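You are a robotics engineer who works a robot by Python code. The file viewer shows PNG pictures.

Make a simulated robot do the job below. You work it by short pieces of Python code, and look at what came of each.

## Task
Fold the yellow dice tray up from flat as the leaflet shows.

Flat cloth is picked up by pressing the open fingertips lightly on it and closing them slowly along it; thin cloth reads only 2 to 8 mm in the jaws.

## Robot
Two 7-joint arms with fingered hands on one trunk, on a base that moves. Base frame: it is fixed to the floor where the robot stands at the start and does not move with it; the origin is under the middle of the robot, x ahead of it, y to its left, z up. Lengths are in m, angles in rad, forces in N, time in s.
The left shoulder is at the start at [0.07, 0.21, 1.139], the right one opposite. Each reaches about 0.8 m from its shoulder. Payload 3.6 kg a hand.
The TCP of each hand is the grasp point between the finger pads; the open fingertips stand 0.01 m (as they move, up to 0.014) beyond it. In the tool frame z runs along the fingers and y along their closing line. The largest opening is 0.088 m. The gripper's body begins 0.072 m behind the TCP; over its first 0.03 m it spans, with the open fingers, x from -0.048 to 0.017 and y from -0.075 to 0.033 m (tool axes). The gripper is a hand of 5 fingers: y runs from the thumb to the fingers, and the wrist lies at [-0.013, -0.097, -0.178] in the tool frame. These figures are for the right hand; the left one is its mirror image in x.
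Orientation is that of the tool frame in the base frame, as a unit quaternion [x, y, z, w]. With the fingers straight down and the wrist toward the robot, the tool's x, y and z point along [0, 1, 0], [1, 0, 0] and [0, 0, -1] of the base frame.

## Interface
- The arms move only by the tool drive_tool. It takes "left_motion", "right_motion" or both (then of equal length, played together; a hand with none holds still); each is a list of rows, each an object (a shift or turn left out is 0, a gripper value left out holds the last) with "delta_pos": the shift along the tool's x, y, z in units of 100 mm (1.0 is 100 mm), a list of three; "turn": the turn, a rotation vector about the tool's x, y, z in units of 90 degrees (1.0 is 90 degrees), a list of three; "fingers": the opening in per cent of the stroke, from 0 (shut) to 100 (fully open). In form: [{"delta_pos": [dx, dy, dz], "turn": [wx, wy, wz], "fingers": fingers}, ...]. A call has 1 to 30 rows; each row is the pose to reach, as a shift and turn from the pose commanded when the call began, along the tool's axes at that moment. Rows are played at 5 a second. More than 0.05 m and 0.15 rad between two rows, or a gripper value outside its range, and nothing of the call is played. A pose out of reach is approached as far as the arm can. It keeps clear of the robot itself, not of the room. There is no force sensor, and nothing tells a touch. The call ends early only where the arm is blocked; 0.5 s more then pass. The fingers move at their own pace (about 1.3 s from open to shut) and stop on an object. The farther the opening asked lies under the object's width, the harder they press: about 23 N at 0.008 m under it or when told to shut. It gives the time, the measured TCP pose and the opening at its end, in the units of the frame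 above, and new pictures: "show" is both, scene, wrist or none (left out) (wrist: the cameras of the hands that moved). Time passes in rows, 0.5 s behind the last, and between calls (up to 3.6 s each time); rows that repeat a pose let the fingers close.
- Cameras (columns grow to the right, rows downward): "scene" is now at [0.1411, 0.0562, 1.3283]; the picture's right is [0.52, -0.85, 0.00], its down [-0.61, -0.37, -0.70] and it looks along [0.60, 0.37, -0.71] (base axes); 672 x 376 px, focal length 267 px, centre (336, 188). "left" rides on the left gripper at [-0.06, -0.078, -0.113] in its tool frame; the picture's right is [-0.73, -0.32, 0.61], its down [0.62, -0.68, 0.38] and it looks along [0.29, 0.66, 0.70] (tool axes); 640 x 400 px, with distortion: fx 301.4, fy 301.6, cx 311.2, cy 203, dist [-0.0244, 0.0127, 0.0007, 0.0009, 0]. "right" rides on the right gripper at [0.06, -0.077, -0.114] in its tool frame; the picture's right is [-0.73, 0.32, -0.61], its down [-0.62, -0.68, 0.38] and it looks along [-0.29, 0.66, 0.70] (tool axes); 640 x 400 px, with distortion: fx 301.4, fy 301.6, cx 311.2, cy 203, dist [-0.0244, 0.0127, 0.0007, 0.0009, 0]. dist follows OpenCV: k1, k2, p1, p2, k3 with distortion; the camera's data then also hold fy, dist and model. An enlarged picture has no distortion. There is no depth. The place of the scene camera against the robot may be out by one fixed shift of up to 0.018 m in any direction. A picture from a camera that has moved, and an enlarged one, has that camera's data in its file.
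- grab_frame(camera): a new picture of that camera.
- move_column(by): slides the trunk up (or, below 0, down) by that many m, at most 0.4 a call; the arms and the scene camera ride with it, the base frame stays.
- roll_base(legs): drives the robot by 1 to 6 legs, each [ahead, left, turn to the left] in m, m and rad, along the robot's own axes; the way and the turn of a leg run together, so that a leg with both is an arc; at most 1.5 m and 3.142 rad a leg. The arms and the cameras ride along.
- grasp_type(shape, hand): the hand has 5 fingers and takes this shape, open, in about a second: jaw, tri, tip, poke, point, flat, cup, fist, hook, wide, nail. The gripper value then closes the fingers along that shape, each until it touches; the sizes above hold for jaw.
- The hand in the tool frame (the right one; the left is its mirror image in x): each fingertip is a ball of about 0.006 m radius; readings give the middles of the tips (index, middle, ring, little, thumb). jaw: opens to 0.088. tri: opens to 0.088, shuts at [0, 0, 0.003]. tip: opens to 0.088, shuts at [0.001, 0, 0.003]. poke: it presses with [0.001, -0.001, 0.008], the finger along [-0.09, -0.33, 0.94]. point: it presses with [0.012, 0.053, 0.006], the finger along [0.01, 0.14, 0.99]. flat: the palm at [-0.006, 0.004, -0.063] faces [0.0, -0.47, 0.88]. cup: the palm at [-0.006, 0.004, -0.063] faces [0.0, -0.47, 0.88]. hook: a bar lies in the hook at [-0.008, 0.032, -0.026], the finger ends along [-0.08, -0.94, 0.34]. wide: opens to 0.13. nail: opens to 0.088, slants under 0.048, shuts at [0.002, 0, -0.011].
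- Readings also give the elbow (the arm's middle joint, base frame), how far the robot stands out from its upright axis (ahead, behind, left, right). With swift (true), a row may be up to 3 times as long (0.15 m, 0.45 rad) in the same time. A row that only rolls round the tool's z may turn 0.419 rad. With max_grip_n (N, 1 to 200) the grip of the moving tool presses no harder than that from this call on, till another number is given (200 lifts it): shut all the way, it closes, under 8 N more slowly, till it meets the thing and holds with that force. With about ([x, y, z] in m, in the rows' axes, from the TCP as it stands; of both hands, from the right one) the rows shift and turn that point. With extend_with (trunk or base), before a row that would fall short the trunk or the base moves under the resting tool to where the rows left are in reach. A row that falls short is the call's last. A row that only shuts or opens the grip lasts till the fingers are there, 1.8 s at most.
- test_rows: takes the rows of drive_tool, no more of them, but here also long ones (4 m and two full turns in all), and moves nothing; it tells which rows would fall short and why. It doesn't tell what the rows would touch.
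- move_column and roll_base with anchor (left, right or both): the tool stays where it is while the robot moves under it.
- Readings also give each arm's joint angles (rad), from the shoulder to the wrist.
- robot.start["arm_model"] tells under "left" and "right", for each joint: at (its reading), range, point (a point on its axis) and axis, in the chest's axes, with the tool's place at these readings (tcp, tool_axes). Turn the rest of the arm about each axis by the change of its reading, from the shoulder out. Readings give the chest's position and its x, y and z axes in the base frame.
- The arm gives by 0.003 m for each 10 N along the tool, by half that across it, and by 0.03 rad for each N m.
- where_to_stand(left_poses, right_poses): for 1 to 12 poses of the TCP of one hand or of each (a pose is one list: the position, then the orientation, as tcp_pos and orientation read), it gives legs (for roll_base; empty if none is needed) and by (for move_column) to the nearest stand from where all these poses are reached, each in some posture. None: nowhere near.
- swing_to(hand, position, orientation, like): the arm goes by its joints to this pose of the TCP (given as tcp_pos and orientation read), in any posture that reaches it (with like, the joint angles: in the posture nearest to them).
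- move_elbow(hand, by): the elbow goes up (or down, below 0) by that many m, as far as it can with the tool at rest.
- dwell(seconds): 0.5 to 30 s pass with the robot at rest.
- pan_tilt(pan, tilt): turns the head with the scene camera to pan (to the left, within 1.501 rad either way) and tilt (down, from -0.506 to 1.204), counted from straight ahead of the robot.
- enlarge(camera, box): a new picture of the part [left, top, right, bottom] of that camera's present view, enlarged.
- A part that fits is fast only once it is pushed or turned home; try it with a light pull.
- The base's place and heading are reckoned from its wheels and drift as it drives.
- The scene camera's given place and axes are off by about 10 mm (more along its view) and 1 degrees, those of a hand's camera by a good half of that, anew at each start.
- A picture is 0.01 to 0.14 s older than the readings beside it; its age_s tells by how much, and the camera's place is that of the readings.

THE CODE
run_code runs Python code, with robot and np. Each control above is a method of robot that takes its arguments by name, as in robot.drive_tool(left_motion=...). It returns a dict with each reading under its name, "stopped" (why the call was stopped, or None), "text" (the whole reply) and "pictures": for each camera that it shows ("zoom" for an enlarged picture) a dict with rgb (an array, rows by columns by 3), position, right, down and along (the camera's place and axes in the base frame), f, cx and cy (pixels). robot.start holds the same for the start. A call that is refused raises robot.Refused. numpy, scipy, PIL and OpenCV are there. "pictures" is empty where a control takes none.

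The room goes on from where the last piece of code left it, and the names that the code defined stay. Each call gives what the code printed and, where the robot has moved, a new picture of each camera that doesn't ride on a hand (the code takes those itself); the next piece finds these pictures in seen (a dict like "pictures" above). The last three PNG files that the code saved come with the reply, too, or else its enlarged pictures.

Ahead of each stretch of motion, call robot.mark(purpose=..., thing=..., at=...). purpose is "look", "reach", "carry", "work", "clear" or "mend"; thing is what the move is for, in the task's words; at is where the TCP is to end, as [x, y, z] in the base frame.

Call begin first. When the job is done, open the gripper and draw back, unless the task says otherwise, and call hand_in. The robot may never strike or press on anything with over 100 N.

Request:
begin()

```text
The code runs in /workdir/runs/start0.
t: 0.0
left_tcp_pos: [0.3985, 0.4067, 1.1137]
left_orientation: [0.707, 0.707, -0.001, 0.0]
left_gripper_width: 0.0879
left_shape: jaw
left_fingertips: [[-0.0049, 0.0493, 0.0014], [0.0088, 0.0505, 0.0026], [0.0229, 0.0499, 0.0003], [0.0353, 0.0484, -0.0163], [0.0004, -0.05, 0.0018]]
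left_joint angles: [0.642, 2.014, -0.354, 2.114, 1.805, -1.054, 0.401]
left_elbow: [0.0207, 0.4934, 1.2521]
right_tcp_pos: [0.4343, -0.006, 1.1107]
right_orientation: [0.707, 0.707, 0.0, 0.0]
right_gripper_width: 0.0876
right_shape: jaw
right_fingertips: [[0.0053, 0.0491, 0.0022], [-0.0098, 0.0503, 0.0027], [-0.0232, 0.0504, 0.0001], [-0.0361, 0.0485, -0.0152], [-0.0003, -0.0495, 0.0006]]
right_joint angles: [2.26, 0.419, -1.749, 2.053, 1.531, -1.41, 1.635]
right_elbow: [0.2955, -0.3076, 1.3198]
trunk travel left (down, up): [-0.675, 0.265]
robot x, y, heading: [0.0013, 0.0005, 0.002]
stands out: [0.499, 0.267, 0.566, 0.368]
chest position: [0.0026, 0.0007, 1.1383]
chest axes: [[1.0, 0.0, -0.0018], [0.0, 1.0, -0.0013], [0.0018, 0.0013, 1.0]]
head pan, tilt: [0.55, 0.794]
at 0 s; pictures: scene
```

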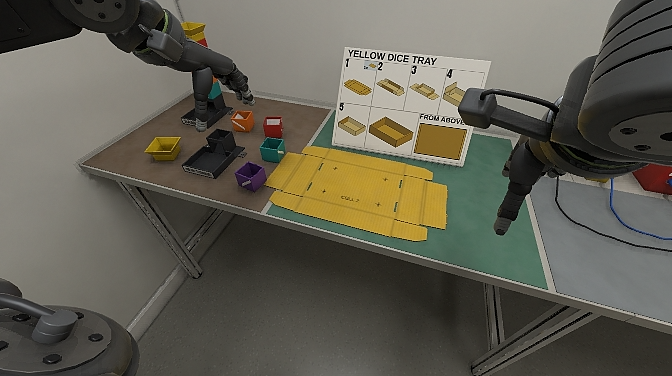

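```python
import pprint
print(robot.start.keys())
pprint.pprint({k:v for k,v in robot.start.items() if k not in('pictures','text')})
from PIL import Image
def save(p,name):
    Image.fromarray(np.asarray(p['rgb']).astype(np.uint8)).save(name)
r=robot.enlarge(camera='scene',box=[325,40,495,170]);save(r['pictures']['zoom'],'a.png')
print({k:v for k,v in r['pictures']['zoom'].items() if k!='rgb'}, r['pictures']['zoom']['rgb'].shape)
r=robot.enlarge(camera='scene',box=[255,135,465,250]);save(r['pictures']['zoom'],'b.png')
```

```text
dict_keys(['stopped', 'text', 't', 'left_tcp_pos', 'left_orientation', 'left_gripper_width', 'left_shape', 'left_fingertips', 'left_joint angles', 'left_elbow', 'right_tcp_pos', 'right_orientation', 'right_gripper_width', 'right_shape', 'right_fingertips', 'right_joint angles', 'right_elbow', 'trunk travel left (down, up)', 'robot x, y, heading', 'stands out', 'chest position', 'chest axes', 'head pan, tilt', 'pictures', 'arm_model'])
{'arm_model': {'left': {'at': [0.64158,
                               2.01341,
                               -0.35448,
                               2.11429,
                               1.80519,
                               -1.05418,
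                               0.40177],
                        'axis': [[0.0, -1.0, -0.0013],
                                 [0.8, -0.0008, 0.6],
                                 [0.257, -0.9032, -0.3438],
                                 [0.2308, 0.4028, -0.8857],
                                 [-0.9361, 0.3401, -0.0892],
                                 [-0.3117, -0.92, -0.2375],
                                 [-0.604, -0.0011, 0.797]],
                        'point': [[0.0679, 0.1409, 0.0005],
                                  [0.0679, 0.2088, 0.0005],
                                  [0.0443, 0.2919, 0.0322],
                                  [0.0164, 0.4902, 0.1151],
                                  [0.1114, 0.4832, 0.1367],
                                  [0.2968, 0.4159, 0.1543],
                                  [0.33, 0.4159, 0.1105]],
                        'range': [[-1.15192, 2.96706],
                                  [-0.40143, 2.56563],
                                  [-2.56563, 2.56563],
                                  [0.03491, 2.51327],
                                  [-2.86234, 2.86234],
                                  [-1.41372, 1.41372],
                                  [-3.00197, 3.00197]],
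                        'slides': [False,
                                   False,
                                   False,
                                   False,
                                   False,
                                   False,
                                   False],
                        'tcp': [0.3941, 0.4035, -0.0232],
                        'tool_axes': [[0.0, 1.0, 0.0014],
                                      [1.0, -0.0001, 0.0027],
                                      [0.0027, 0.0014, -1.0]]},
               'right': {'at': [2.26038,
                                0.4194,
                                -1.74865,
                                2.05216,
                                1.53083,
                                -1.41075,
                                1.63468],
                         'axis': [[0.0, -1.0, -0.0013],
                                  [0.6375, 0.001, -0.7704],
                                  [0.7036, -0.408, 0.5817],
                                  [-0.572, 0.1606, 0.8044],
                                  [0.0479, 0.9855, -0.1627],
                                  [0.7954, 0.0609, 0.6031],
                                  [0.6042, 0.0008, -0.7969]],
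                         'point': [[0.0679, -0.1438, 0.0001],
                                   [0.0679, -0.2118, 0.0],
                                   [0.1327, -0.2493, 0.0535],
                                   [0.2961, -0.3108, 0.182],
                                   [0.3244, -0.2173, 0.1834],
                                   [0.3339, -0.0222, 0.1512],
                                   [0.3671, -0.0221, 0.1074]],
                         'range': [[-1.15192, 2.96706],
                                   [-0.40143, 2.56563],
                                   [-2.56563, 2.56563],
                                   [0.03491, 2.51327],
                                   [-2.86234, 2.86234],
                                   [-1.41372, 1.41372],
                                   [-3.00197, 3.00197]],
                         'slides': [False,
                                    False,
                                    False,
                                    False,
                                    False,
                                    False,
                                    False],
                         'tcp': [0.4313, -0.0093, -0.0263],
                         'tool_axes': [[0.0019, 1.0, 0.0024],
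                                       [1.0, -0.0019, 0.0029],
                                       [0.0029, 0.0024, -1.0]]}},
 'chest axes': [[1.0, 0.0, -0.0018],
                [0.0, 1.0, -0.0013],
                [0.0018, 0.0013, 1.0]],
 'chest position': [0.0026, 0.0007, 1.1383],
 'head pan, tilt': [0.55, 0.794],
 'left_elbow': [0.0207, 0.4934, 1.2521],
 'left_fingertips': [[-0.0049, 0.0493, 0.0014],
                     [0.0088, 0.0505, 0.0026],
                     [0.0229, 0.0499, 0.0003],
                     [0.0353, 0.0484, -0.0163],
                     [0.0004, -0.05, 0.0018]],
 'left_gripper_width': 0.0879,
 'left_joint angles': [0.642, 2.014, -0.354, 2.114, 1.805, -1.054, 0.401],
 'left_orientation': [0.707, 0.707, -0.001, 0.0],
 'left_shape': 'jaw',
 'left_tcp_pos': [0.3985, 0.4067, 1.1137],
 'right_elbow': [0.2955, -0.3076, 1.3198],
 'right_fingertips': [[0.0053, 0.0491, 0.0022],
                      [-0.0098, 0.0503, 0.0027],
                      [-0.0232, 0.0504, 0.0001],
                      [-0.0361, 0.0485, -0.0152],
                      [-0.0003, -0.0495, 0.0006]],
 'right_gripper_width': 0.0876,
 'right_joint angles': [2.26, 0.419, -1.749, 2.053, 1.531, -1.41, 1.635],
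 'right_orientation': [0.707, 0.707, 0.0, 0.0],
 'right_shape': 'jaw',
 'right_tcp_pos': [0.4343, -0.006, 1.1107],
 'robot x, y, heading': [0.0013, 0.0005, 0.002],
 'stands out': [0.499, 0.267, 0.566, 0.368],
 'stopped': None,
 't': 0.0,
 'trunk travel left (down, up)': [-0.675, 0.265]}
{'position': array([0.1411, 0.0562, 1.3283]), 'right': array([ 5.230e-01, -8.523e-01,  2.000e-04]), 'down': array([-0.6088, -0.3737, -0.6998]), 'along': array([ 0.5965,  0.3659, -0.7143]), 'f': 772.8, 'cx': 122.0, 'cy': 428.1, 'age_s': 0.026} (376, 672, 3)
at 0 s; pictures: a.png, b.png
```

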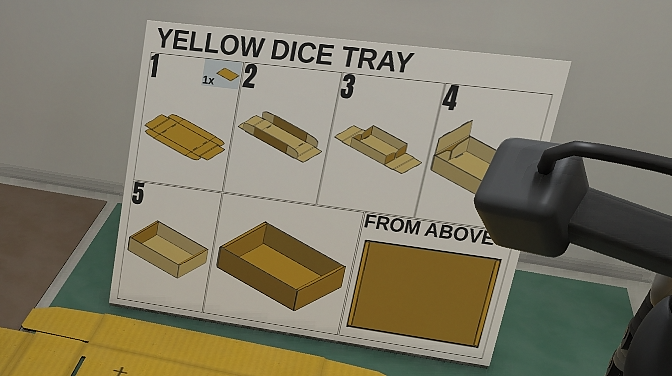

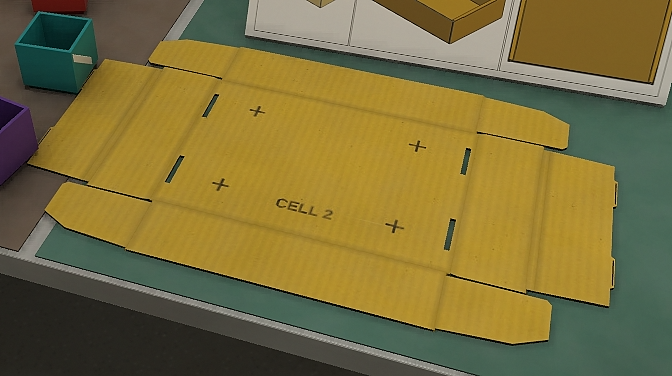

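```python
for n,b in zip('abc',[[340,58,410,110],[400,62,470,114],[332,100,420,152]]):
    r=robot.enlarge(camera='scene',box=b);p=r['pictures']['zoom']
    Image.fromarray(p['rgb']).resize((1344,752),Image.LANCZOS).save(n+'.png')
```

```text
at 0 s; pictures: a.png, b.png, c.png
```

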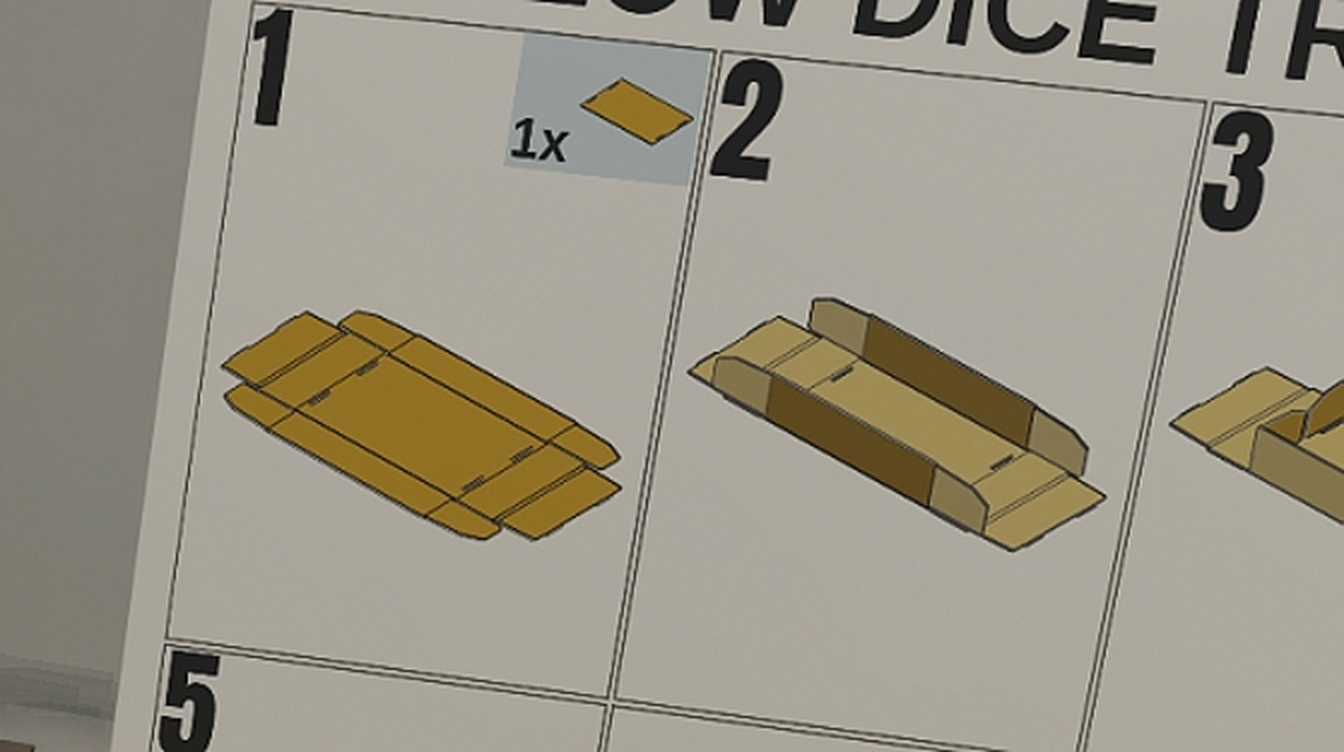

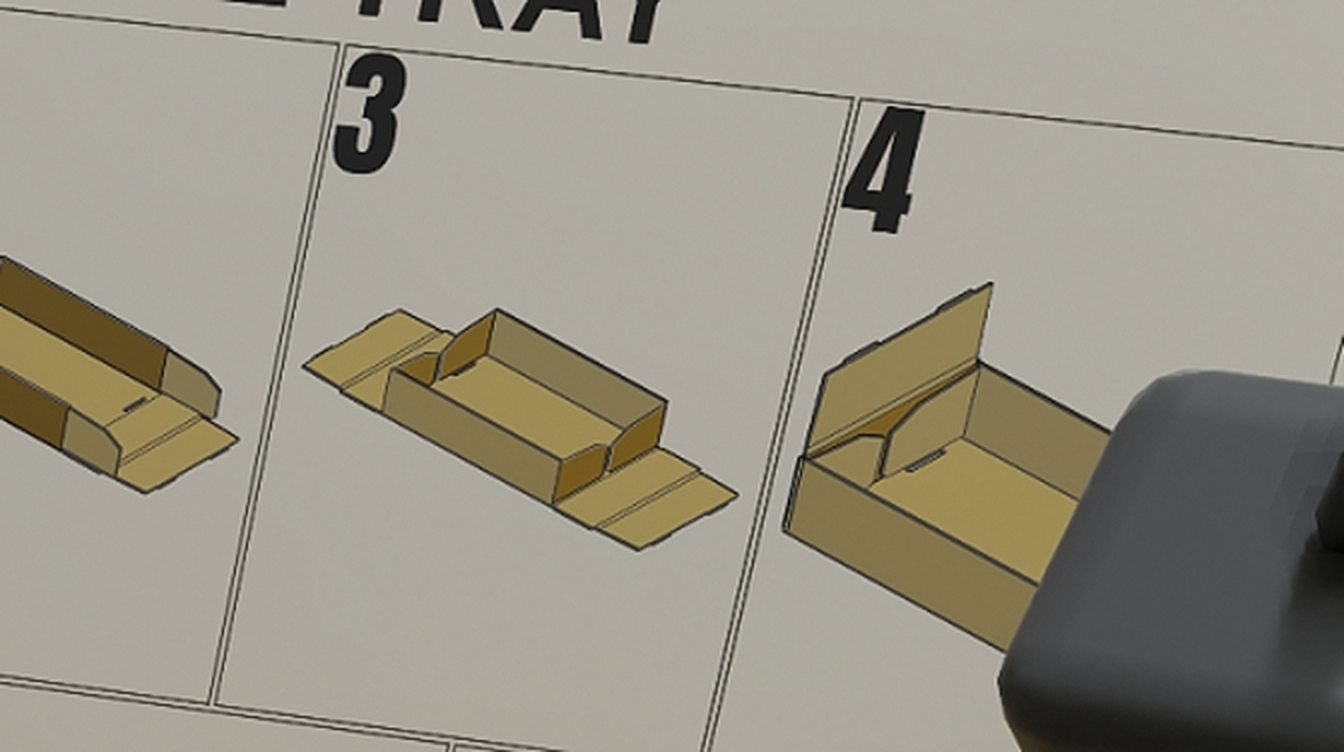

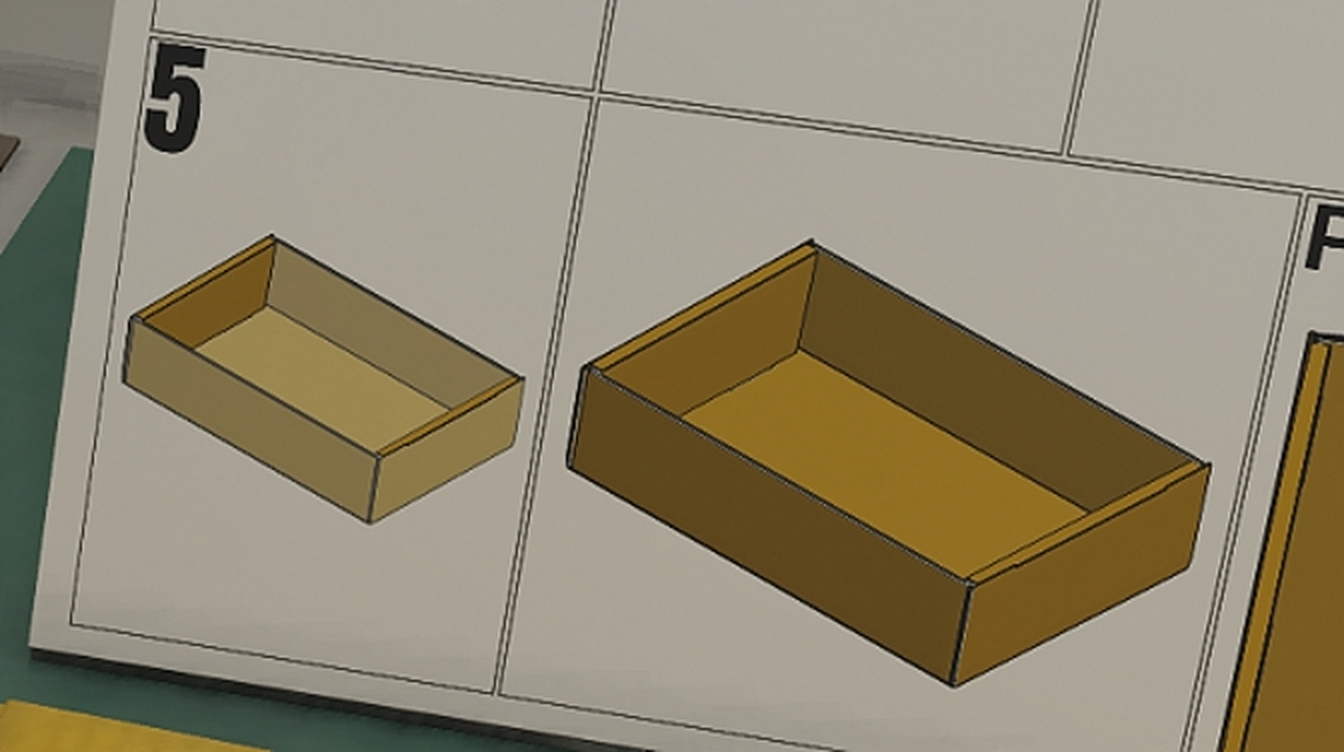

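```python
for c in ['left','right']:
    r=robot.grab_frame(camera=c);p=r['pictures'][c];save(p,c+'.png');print({k:v for k,v in p.items() if k!='rgb'})
```

```text
{'position': array([0.321 , 0.3465, 1.2283]), 'right': array([-0.322 , -0.7271, -0.6064]), 'down': array([-0.682 ,  0.6224, -0.3841]), 'along': array([ 0.6567,  0.2898, -0.6963]), 'f': 301.4, 'cx': 311.2, 'cy': 203.0, 'fy': 301.6, 'dist': array([-0.0244,  0.0127,  0.0007,  0.0009,  0.    ]), 'model': 'radial', 'age_s': 0.014}
{'position': array([0.3583, 0.0537, 1.2263]), 'right': array([ 0.3206, -0.7276,  0.6064]), 'down': array([-0.6828, -0.6213, -0.3844]), 'along': array([ 0.6566, -0.2908, -0.696 ]), 'f': 301.4, 'cx': 311.2, 'cy': 203.0, 'fy': 301.6, 'dist': array([-0.0244,  0.0127,  0.0007,  0.0009,  0.    ]), 'model': 'radial', 'age_s': 0.044}
at 0 s; pictures: left.png, right.png
```

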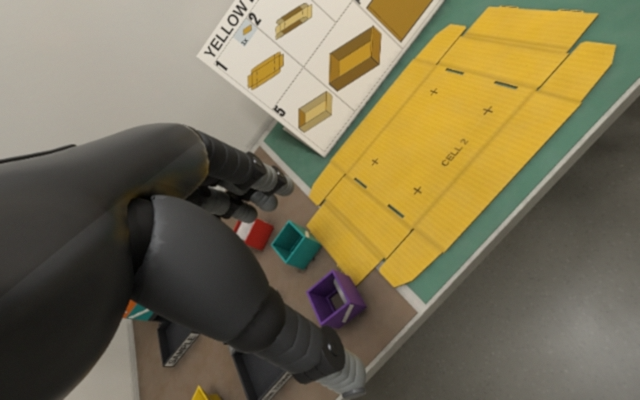

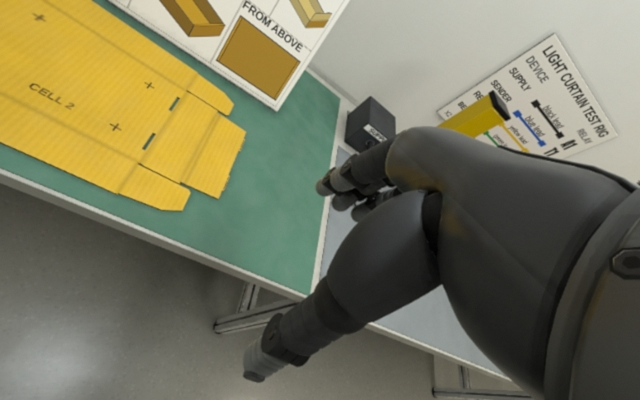

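```python
import cv2
from scipy.spatial.transform import Rotation as Rot
def ray(p,u,v):
    if 'dist' in p and p['dist'] is not None and np.any(p['dist']):
        K=np.array([[p['f'],0,p['cx']],[0,p.get('fy',p['f']),p['cy']],[0,0,1]])
        x,y=cv2.undistortPoints(np.array([[[u,v]]],float),K,np.array(p['dist']))[0,0]
    else:
        x=(u-p['cx'])/p['f'];y=(v-p['cy'])/p.get('fy',p['f'])
    d=np.array(p['along'])+x*np.array(p['right'])+y*np.array(p['down'])
    return np.array(p['position']),d/np.linalg.norm(d)
def onz(p,u,v,z):
    o,d=ray(p,u,v);return o+d*(z-o[2])/d[2]
def proj(p,X):
    X=np.atleast_2d(X)-np.array(p['position'])
    c=np.stack([X@p['right'],X@p['down'],X@p['along']],1)
    if 'dist' in p and p['dist'] is not None and np.any(p['dist']):
        K=np.array([[p['f'],0,p['cx']],[0,p.get('fy',p['f']),p['cy']],[0,0,1]])
        return cv2.projectPoints(c,np.zeros(3),np.zeros(3),K,np.array(p['dist']))[0][:,0]
    return np.stack([p['cx']+p['f']*c[:,0]/c[:,2],p['cy']+p.get('fy',p['f'])*c[:,1]/c[:,2]],1)
def tri(rays):
    A=np.zeros((3,3));b=np.zeros(3)
    for o,d in rays:
        M=np.eye(3)-np.outer(d,d);A+=M;b+=M@o
    X=np.linalg.solve(A,b)
    return X,[np.linalg.norm(np.cross(X-o,d)) for o,d in rays]
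def zoom(cam,box,name=None,s=2):
    p=robot.enlarge(camera=cam,box=[int(b) for b in box])['pictures']['zoom']
    if name:
        im=Image.fromarray(p['rgb']);im.resize((im.width*s,im.height*s),Image.BICUBIC).save(name)
    return p
zs=zoom('scene',[255,135,465,250],'a.png')
zl=zoom('left',[290,0,630,300],'b.png')
zr=zoom('right',[0,0,300,220],'c.png')
for z in (zs,zl,zr): print(z['rgb'].shape,{k:v for k,v in z.items() if k!='rgb'})
```

```text
(376, 672, 3) {'position': array([0.1411, 0.0562, 1.3283]), 'right': array([ 5.230e-01, -8.523e-01,  2.000e-04]), 'down': array([-0.6088, -0.3737, -0.6998]), 'along': array([ 0.5965,  0.3659, -0.7143]), 'f': 855.0, 'cx': 259.2, 'cy': 173.6, 'age_s': 0.026}
(397, 640, 3) {'position': array([0.321 , 0.3465, 1.2283]), 'right': array([-0.322 , -0.7271, -0.6064]), 'down': array([-0.682 ,  0.6224, -0.3841]), 'along': array([ 0.6567,  0.2898, -0.6963]), 'f': 395.1, 'cx': 202.8, 'cy': 268.9, 'age_s': 0.014}
(397, 640, 3) {'position': array([0.3583, 0.0537, 1.2263]), 'right': array([ 0.3206, -0.7276,  0.6064]), 'down': array([-0.6828, -0.6213, -0.3844]), 'along': array([ 0.6566, -0.2908, -0.696 ]), 'f': 536.9, 'cx': 593.9, 'cy': 366.4, 'age_s': 0.044}
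at 0 s; pictures: a.png, b.png, c.png
```

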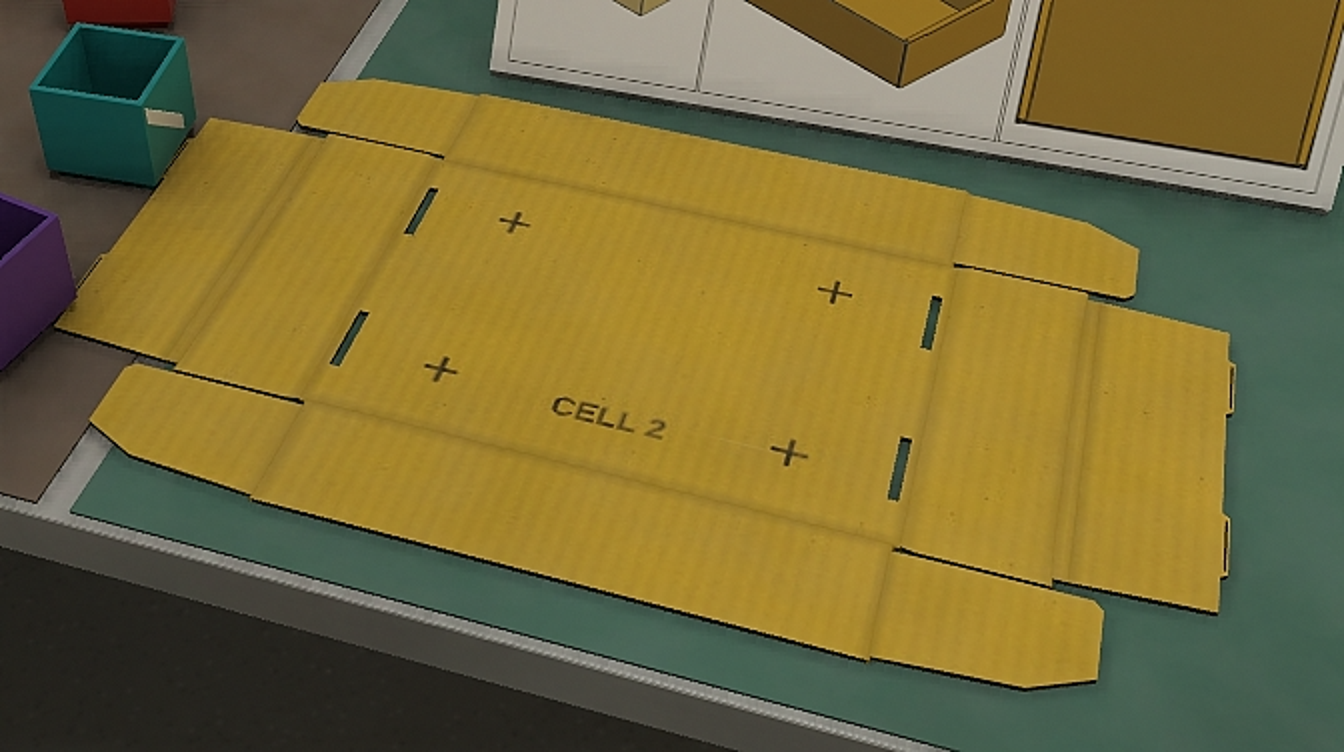

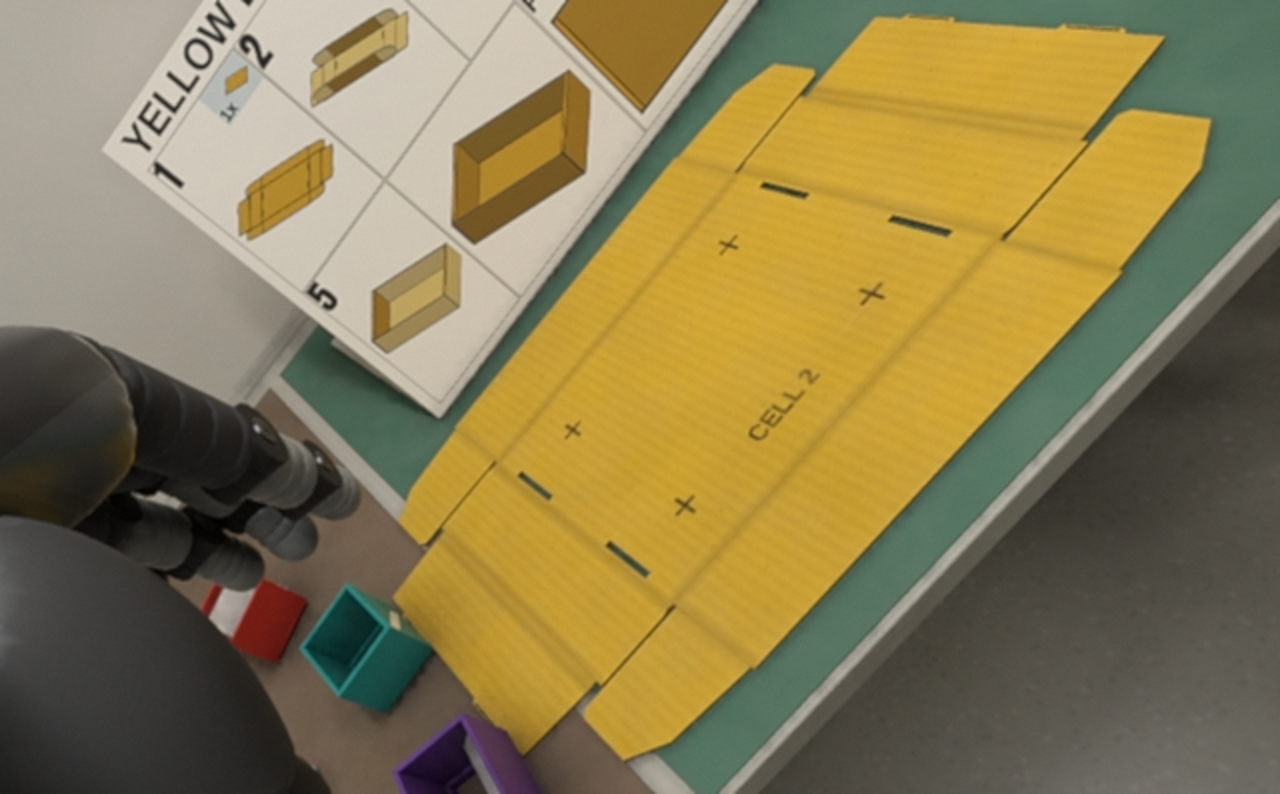

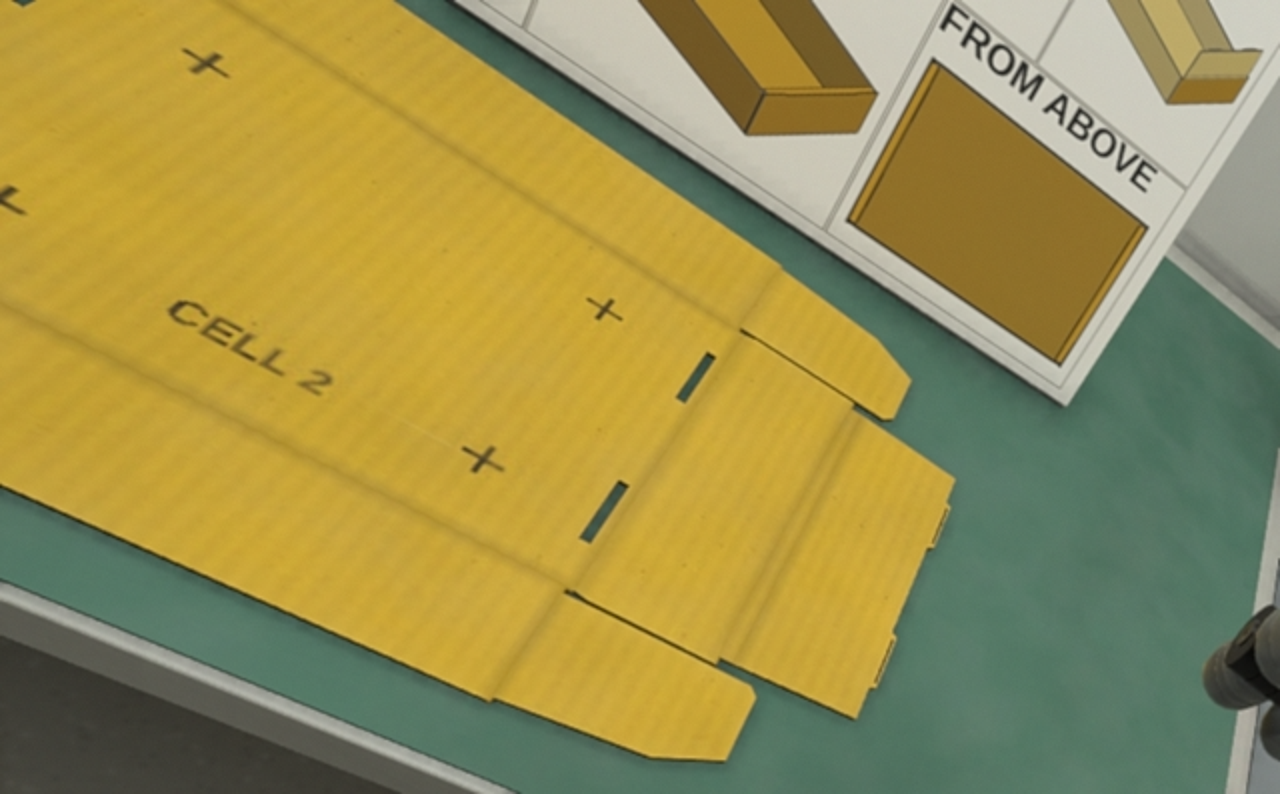

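```python
def h(u,v): return ((u+.5)/2-.5,(v+.5)/2-.5)
pts={ # scene, left, right
'cFL':[(514,222),(573,430),(205,62)],
'cFR':[(835,292),(729,245),(604,309)],
'cNL':[(440,369),(685,505),None],
'cNR':[(789,453),(872,293),(482,459)],
'bFL':[(444,157),(495,463),None],
'bFR':[(955,265),(738,172),(741,331)],
'bNL':[(303,402),(674,607),None],
'bNR':[(894,549),(1004,238),(566,592)],
'eNR':[(1218,611),(1165,36),(857,717)],
'eFR':[(1229,334),(875,17),(955,481)],
'eFL':[(211,119),(394,598),None],
'eNL':[(55,325),(525,754),None],
'wNR':[(869,657),(1121,272),(492,699)],
'wNL':[(250,496),(755,668),None],
'wFR':[(966,190),(677,157),(781,265)],
'wFL':[(481,94),(457,428),None],
}
for k,v in pts.items():
    rs=[ray(p,*h(*q)) for p,q in zip((zs,zl,zr),v) if q]
    X,e=tri(rs);s=f"{k} {X.round(4)} {np.round(e,4)}"
    if len(rs)==3:
        X2,e2=tri(rs[1:]);s+=f"  hands {X2.round(4)} {np.round(e2,4)}"
    print(s)
```

```text
cFL [0.6871 0.3787 0.7932] [0.0219 0.0144 0.0076]  hands [0.6914 0.374  0.8048] [0.003 0.003]
cFR [0.7165 0.225  0.7998] [0.0217 0.015  0.0068]  hands [0.7219 0.2224 0.8097] [0.004 0.004]
cNL [0.5791 0.3534 0.7942] [0.0168 0.0168]
cNR [0.6162 0.2011 0.7989] [0.0207 0.0141 0.0069]  hands [0.6197 0.1987 0.8118] [0.003 0.003]
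bFL [0.7013 0.4337 0.7981] [0.0182 0.0182]
bFR [0.7617 0.1847 0.8008] [0.0218 0.0154 0.0066]  hands [0.7686 0.1823 0.8091] [0.0046 0.0046]
bNL [0.5357 0.3963 0.7851] [0.0153 0.0153]
bNR [0.5908 0.1438 0.7996] [0.0201 0.0139 0.0065]  hands [0.594  0.1425 0.8132] [0.003 0.003]
eNR [0.625  0.0267 0.8031] [0.0199 0.014  0.0061]  hands [0.6276 0.0274 0.8166] [0.0034 0.0034]
eFR [0.7801 0.064  0.8035] [0.0218 0.0168 0.0055]  hands [0.7872 0.062  0.8116] [0.0061 0.0061]
eFL [0.6724 0.5578 0.7889] [0.0178 0.0178]
eNL [0.5214 0.5288 0.7729] [0.0147 0.0147]
wNR [0.5379 0.132  0.7978] [0.0187 0.0124 0.007 ]  hands [0.541  0.1312 0.8124] [0.0017 0.0017]
wNL [0.48   0.3816 0.7854] [0.0145 0.0145]
wFR [0.8128 0.1989 0.8039] [0.0226 0.0159 0.0074]  hands [0.8227 0.1961 0.81  ] [0.0049 0.0049]
wFL [0.7449 0.4406 0.8076] [0.0187 0.0187]
at 0 s; pictures: none, as the robot has not moved
```

```python
S=robot.start
def Rq(q): return Rot.from_quat(q).as_matrix()
def tips_world(r,hand):
    return np.array(r[hand+'_tcp_pos'])+np.array(r[hand+'_fingertips'])@Rq(r[hand+'_orientation']).T
from PIL import ImageDraw
def overlay(p,P,name,s=2,lines=None,col='red'):
    im=Image.fromarray(p['rgb']);im=im.resize((im.width*s,im.height*s),Image.BICUBIC);d=ImageDraw.Draw(im)
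    if P is not None and len(P):
        for u,v in proj(p,np.array(P)):
            u=(u+.5)*s-.5;v=(v+.5)*s-.5
            d.ellipse([u-3,v-3,u+3,v+3],outline=col)
    for L in (lines or []):
        q=(proj(p,np.array(L))+.5)*s-.5
        d.line([tuple(x) for x in q],fill=col,width=1)
    im.save(name)
za=zoom('scene',[170,60,290,140]);overlay(za,tips_world(S,'left'),'a.png')
zb=zoom('scene',[460,130,600,250]);overlay(zb,tips_world(S,'right'),'b.png')
zc=zoom('right',[220,120,460,400]);overlay(zc,tips_world(S,'right'),'c.png')
```

```text
at 0 s; pictures: a.png, b.png, c.png
```

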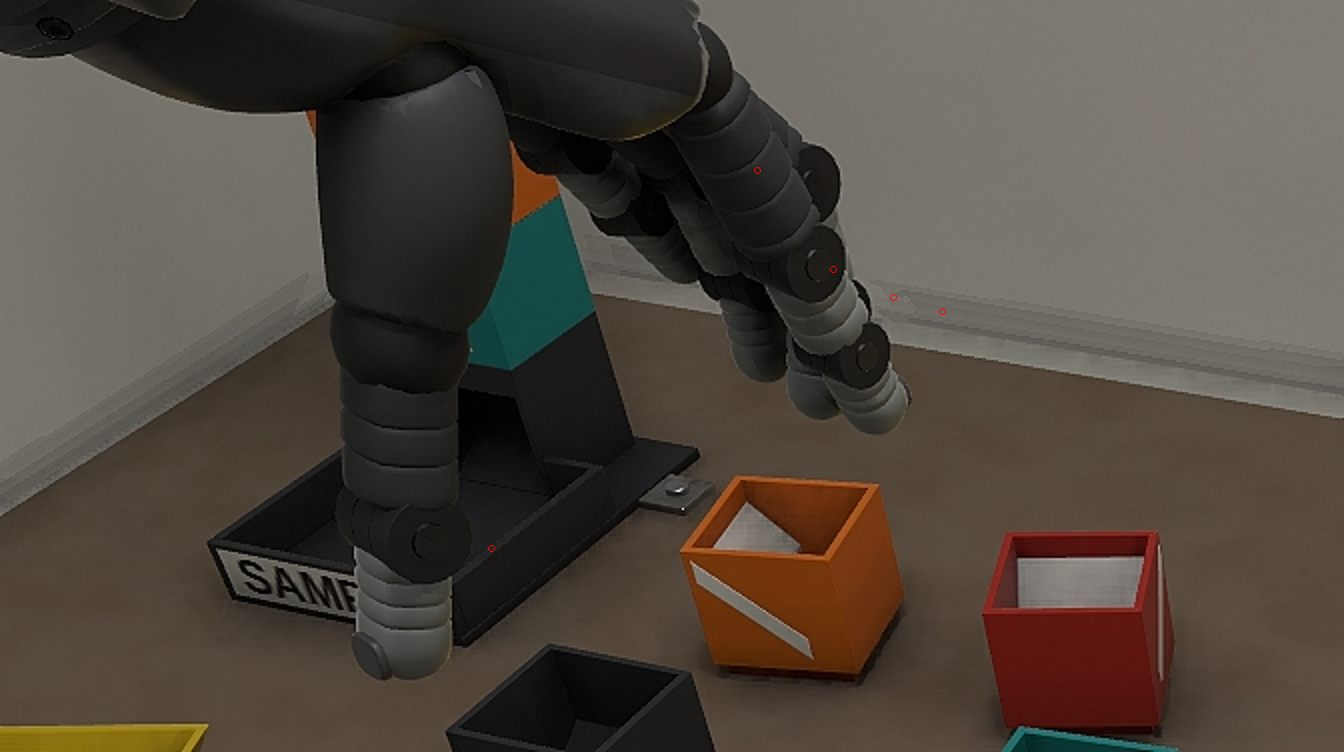

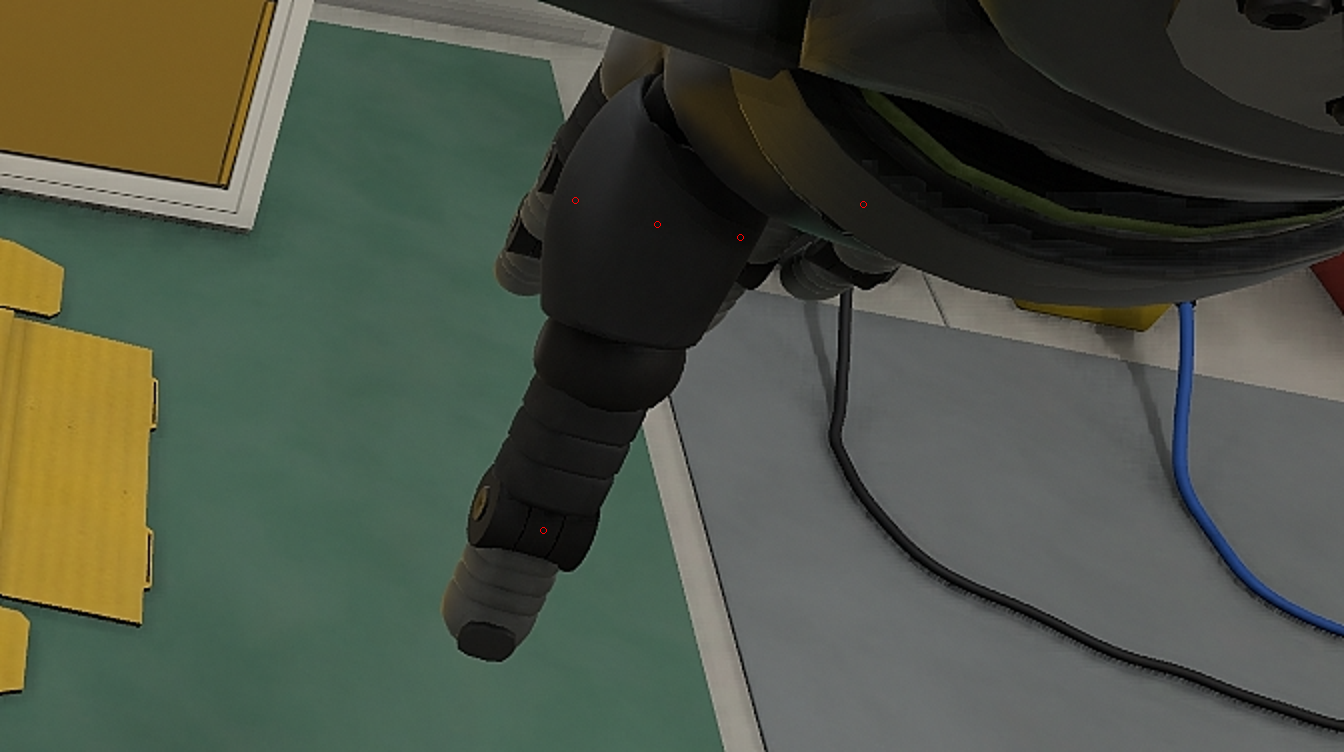

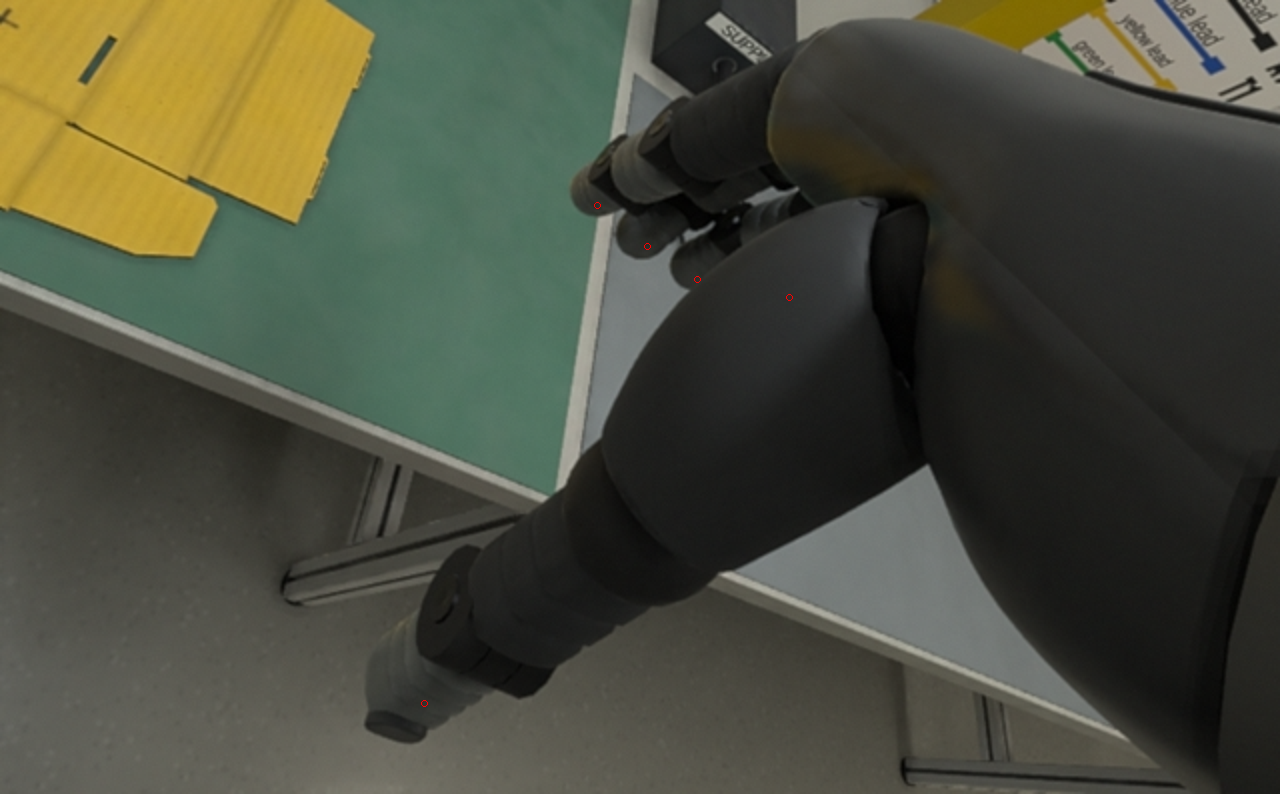

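```python
from scipy.optimize import least_squares
def camR(p): 
    R=np.stack([p['right'],p['down'],p['along']],1);U,_,V=np.linalg.svd(R);return U@V
def corr(p,c):
    R=camR(p);q=dict(p);q['position']=np.array(p['position'])+R@c[:3]
    R2=R@Rot.from_rotvec(c[3:]).as_matrix();q['right'],q['down'],q['along']=R2.T
    return q
# blank frame: a = to far side, b = to the left
def model(s):
    ca,cb,ba,bb,ea,eb,wa,wb=s
    M={}
    for n,(a,b) in dict(c=(ca,cb),b=(ba,bb),e=(ea,eb),w=(wa,wb)).items():
        for k,sa in (('F',1),('N',-1)):
            for l,sb in (('L',1),('R',-1)): M[n+k+l]=np.array([sa*a,sb*b,0])
    return M
def Rz(t): return Rot.from_rotvec([0,0,t]).as_matrix()
tl,tr=tips_world(S,'left'),tips_world(S,'right')
fobs=[('scene',za,tl[0],(876,400)),('scene',za,tl[1],(818,388)),('scene',za,tl[2],(759,350)),('scene',za,tl[4],(403,640)),
('scene',zb,tr[0],(527,263)),('scene',zb,tr[4],(487,612)),('scene',zb,tr[3],(810,270)),
('right',zc,tr[0],(597,189)),('right',zc,tr[1],(644,231)),('right',zc,tr[2],(698,262)),('right',zc,tr[4],(405,693)),
('left',zl,tl[0],(330,487)),('left',zl,tl[1],(287,530)),('left',zl,tl[2],(234,561))]
def res(x):
    C=dict(scene=x[0:6],left=x[6:12],right=x[12:18]);px,py,pz,th=x[18:22];M=model(x[22:30]);r=[]
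    for k,v in pts.items():
        X=np.array([px,py,pz])+Rz(th)@M[k]
        for n,p,q in zip(('scene','left','right'),(zs,zl,zr),v):
            if q: r+=list((proj(corr(p,C[n]),X)[0]-h(*q))/(0.5 if k[0]=='c' else 1.2))
    for n,p,X,q in fobs:
        d=np.linalg.norm(X-p['position'])
        r+=list((proj(corr(p,C[n]),X)[0]-h(*q))/p['f']*d/0.0012)
    r+=list(x[0:3]/0.015)+list(x[3:6]/0.015)
    for o in (6,12): r+=list(x[o:o+3]/0.004)+list(x[o+3:o+6]/0.008)
    return np.array(r)
x0=np.r_[np.zeros(18),0.655,0.29,0.81,0.22,0.05,0.08,0.089,0.128,0.082,0.25,0.145,0.128]
o=least_squares(res,x0);x=o.x;cov=np.linalg.inv(o.jac.T@o.jac)
np.set_printoptions(precision=4,suppress=True,linewidth=160)
print(x[:18].reshape(3,6));print(x[18:22],np.sqrt(np.diag(cov))[18:22]);print(x[22:]);print(np.sqrt(np.mean(o.fun**2)),o.fun[-46:])
CAL=dict(scene=x[0:6],left=x[6:12],right=x[12:18]);BP=x[18:22].copy()
def topview(p,cam,z,name,xr=(0.4,0.95),yr=(-0.15,0.75),res=0.0007):
    q=corr(p,CAL[cam]);xs=np.arange(xr[1],xr[0],-res);ys=np.arange(yr[1],yr[0],-res)
    G=np.stack(list(np.meshgrid(xs,ys,indexing='ij'))+[np.full((len(xs),len(ys)),z)],-1)
    uv=proj(q,G.reshape(-1,3)).reshape(len(xs),len(ys),2).astype(np.float32)
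    im=Image.fromarray(cv2.remap(p['rgb'],uv[...,0],uv[...,1],cv2.INTER_CUBIC));d=ImageDraw.Draw(im)
    for X in np.arange(np.ceil(xr[0]*20)/20,xr[1],0.05):
        v=(xr[1]-X)/res;d.line([(0,v),(12,v)],fill='red');d.text((14,v-5),f'{X:.2f}',fill='red')
    for Y in np.arange(np.ceil(yr[0]*20)/20,yr[1],0.05):
        u=(yr[1]-Y)/res;d.line([(u,0),(u,12)],fill='red');d.text((u-10,14),f'{Y:.2f}',fill='red')
    im.save(name)
zz=zoom('scene',[200,90,560,300])
topview(zz,'scene',BP[2],'a.png')
```

```text
[[ 0.0072 -0.0084  0.0036  0.0166  0.0112  0.0022]
 [ 0.0056  0.003   0.0083 -0.0026  0.0038  0.0081]
 [ 0.0017  0.0038  0.0015  0.0048 -0.0054 -0.0029]]
[0.652  0.2865 0.8022 0.2273] [0.0032 0.0012 0.0035 0.0027]
[0.0518 0.077  0.0886 0.1266 0.0803 0.2491 0.1437 0.1255]
0.5589464285541821 [-1.1861 -0.6772  0.4168 -1.1712  0.1796  0.4295  0.2775 -0.1385 -0.6119  0.7048  0.6445 -0.6176 -0.4476  0.9317 -0.3765  0.3756  0.161   0.3788 -0.4319
  0.8208  1.124  -1.0273 -0.4378  0.3037  0.1129 -0.6145  0.9666  0.6007  0.4777 -0.5613  0.2378  1.1054  0.7455  0.1496  1.4088  0.7554  2.0665 -0.3212
  0.4782  1.0089  0.4171  0.9603  0.3651  0.5964 -0.6714 -0.3608]
at 0 s; pictures: a.png
```

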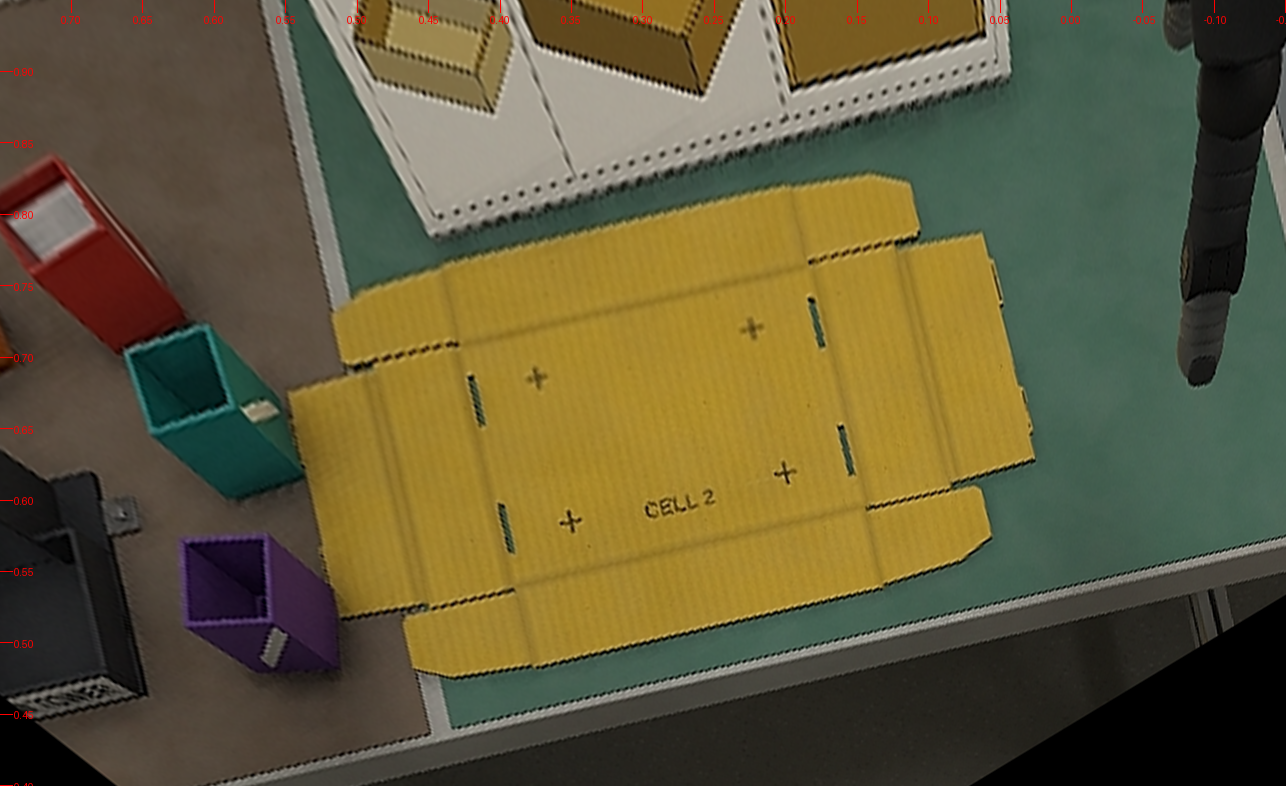

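```python
TH=BP[3];O=np.array([BP[0],BP[1],0]);RT=Rz(TH)
toT=lambda X:(np.asarray(X)-O)@RT
toW=lambda X:np.asarray(X)@RT.T+O
sc=robot.grab_frame(camera='scene')['pictures']['scene'];q=corr(sc,CAL['scene'])
for n,(u,v) in dict(leafBL=(331.5,146),leafBR=(463,167),edge1=(270,215),edge2=(550,292),edgeL=(80,166),matR=(551,289),matRfar=(511,139),tower=(225,112),tower2=(218,172),purple=(255,192),teal=(278,163)).items():
    print(n,toT(onz(q,u,v,0.80)))
print('leaflet top-left',toT(tri([ray(q,344,47),ray(corr(zl,CAL['left']),*h(103,150))])[0]))
print('robot',toT([0,0,0]))
for n,(u,v) in dict(foot=(474,367),footL=(198,276)).items(): print(n,toT(onz(q,u,v,0.0)))
AM=S['arm_model']
def fk(hand,qq):
    m=AM[hand];R=np.eye(3);t=np.zeros(3);P=[]
    for a,p,q0,q1 in zip(m['axis'],m['point'],m['at'],qq):
        a=np.array(a);a=a/np.linalg.norm(a);p=np.array(p);P.append(R@p+t)
        Ri=Rot.from_rotvec(a*(q1-q0)).as_matrix();t=t+R@(p-Ri@p);R=R@Ri
    return R@np.array(m['tcp'])+t,R@np.array(m['tool_axes']).T,np.array(P)
def ik(hand,p,R,q0=None,w=0.003):
    m=AM[hand];rg=np.array(m['range']);mid=rg.mean(1);hw=(rg[:,1]-rg[:,0])/2
    q0=np.clip(np.array(m['at'] if q0 is None else q0),rg[:,0]+1e-3,rg[:,1]-1e-3)
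    def f(qq):
        a,B,_=fk(hand,qq);return np.r_[a-p,0.3*Rot.from_matrix(B@R.T).as_rotvec(),w*((qq-mid)/hw)**3]
    o=least_squares(f,q0,bounds=(rg[:,0],rg[:,1]));return o.x,np.linalg.norm(o.fun[:6]),np.min(np.minimum(o.x-rg[:,0],rg[:,1]-o.x))
R0=np.array([[0,1,0],[1,0,0],[0,0,-1.]]).T
def ori(yaw,pitch=0,roll=0):
    # table frame; pitch>0 lifts the finger side (wrist goes down/back); roll about tool y
    return Rz(np.radians(yaw))@R0@Rot.from_euler('x',pitch,degrees=True).as_matrix().T@Rot.from_euler('y',roll,degrees=True).as_matrix()
print(ori(0,20))
tests=[('left',(0.07,0.10),-90,0),('left',(0,0.04),-90,0),('left',(0,0.04),-60,0),('right',(0.125,-0.08),0,-20),('right',(0.125,-0.08),20,-20),('right',(-0.125,-0.08),0,20),('right',(0,-0.24),90,20),('right',(0,-0.11),90,0),('right',(0,-0.04),90,0),('left',(0,0.24),-90,20)]
for D in (0.40,0.46,0.52):
  for H in (1.138,1.24):
    out=[]
    for hd,(a,b),yw,pt in tests:
        qq,e,mg=ik(hd,np.array([a+D,b,0.81-H]),ori(yw,pt));out.append(f'{e*1000:.0f}/{mg:.2f}')
    print(D,H,out)
```

```text
leafBL [0.1606 0.1259 0.8   ]
leafBR [ 0.1854 -0.2948  0.8   ]
edge1 [-0.1731  0.1796  0.8   ]
edge2 [-0.1761 -0.4586  0.8   ]
edgeL [-0.1815  0.8225  0.8   ]
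matR [-0.1683 -0.4621  0.8   ]
matRfar [ 0.3994 -0.4572  0.8   ]
tower [0.2427 0.5983 0.8   ]
tower2 [-0.0726  0.4067  0.8   ]
purple [-0.1121  0.2584  0.8   ]
teal [0.0226 0.2555 0.8   ]
leaflet top-left [0.3032 0.1326 1.0673]
robot [-0.6998 -0.1323  0.    ]
foot [-0.0967 -0.5938  0.    ]
footL [-0.1155  0.7839  0.    ]
[[ 0.      0.9397  0.342 ]
 [ 1.      0.      0.    ]
 [ 0.      0.342  -0.9397]]
0.4 1.138 ['0/0.50', '0/0.56', '0/0.38', '0/0.35', '0/0.39', '78/0.00', '0/0.36', '0/0.53', '0/0.56', '0/0.35']
0.4 1.24 ['0/0.55', '0/0.62', '0/0.62', '0/0.39', '0/0.44', '0/0.32', '0/0.49', '0/0.61', '0/0.62', '0/0.34']
0.46 1.138 ['0/0.43', '0/0.54', '0/0.59', '0/0.36', '0/0.39', '54/0.00', '0/0.39', '0/0.50', '0/0.54', '0/0.28']
0.46 1.24 ['0/0.46', '0/0.58', '0/0.67', '0/0.42', '0/0.46', '0/0.38', '0/0.38', '0/0.56', '0/0.58', '0/0.25']
0.52 1.138 ['0/0.32', '0/0.48', '0/0.61', '0/0.34', '0/0.36', '35/0.00', '0/0.28', '0/0.44', '0/0.48', '0/0.17']
0.52 1.24 ['0/0.31', '0/0.51', '0/0.68', '4/0.18', '7/0.17', '0/0.48', '0/0.20', '0/0.48', '0/0.51', '0/0.10']
at 0 s; pictures: none, as the robot has not moved
```

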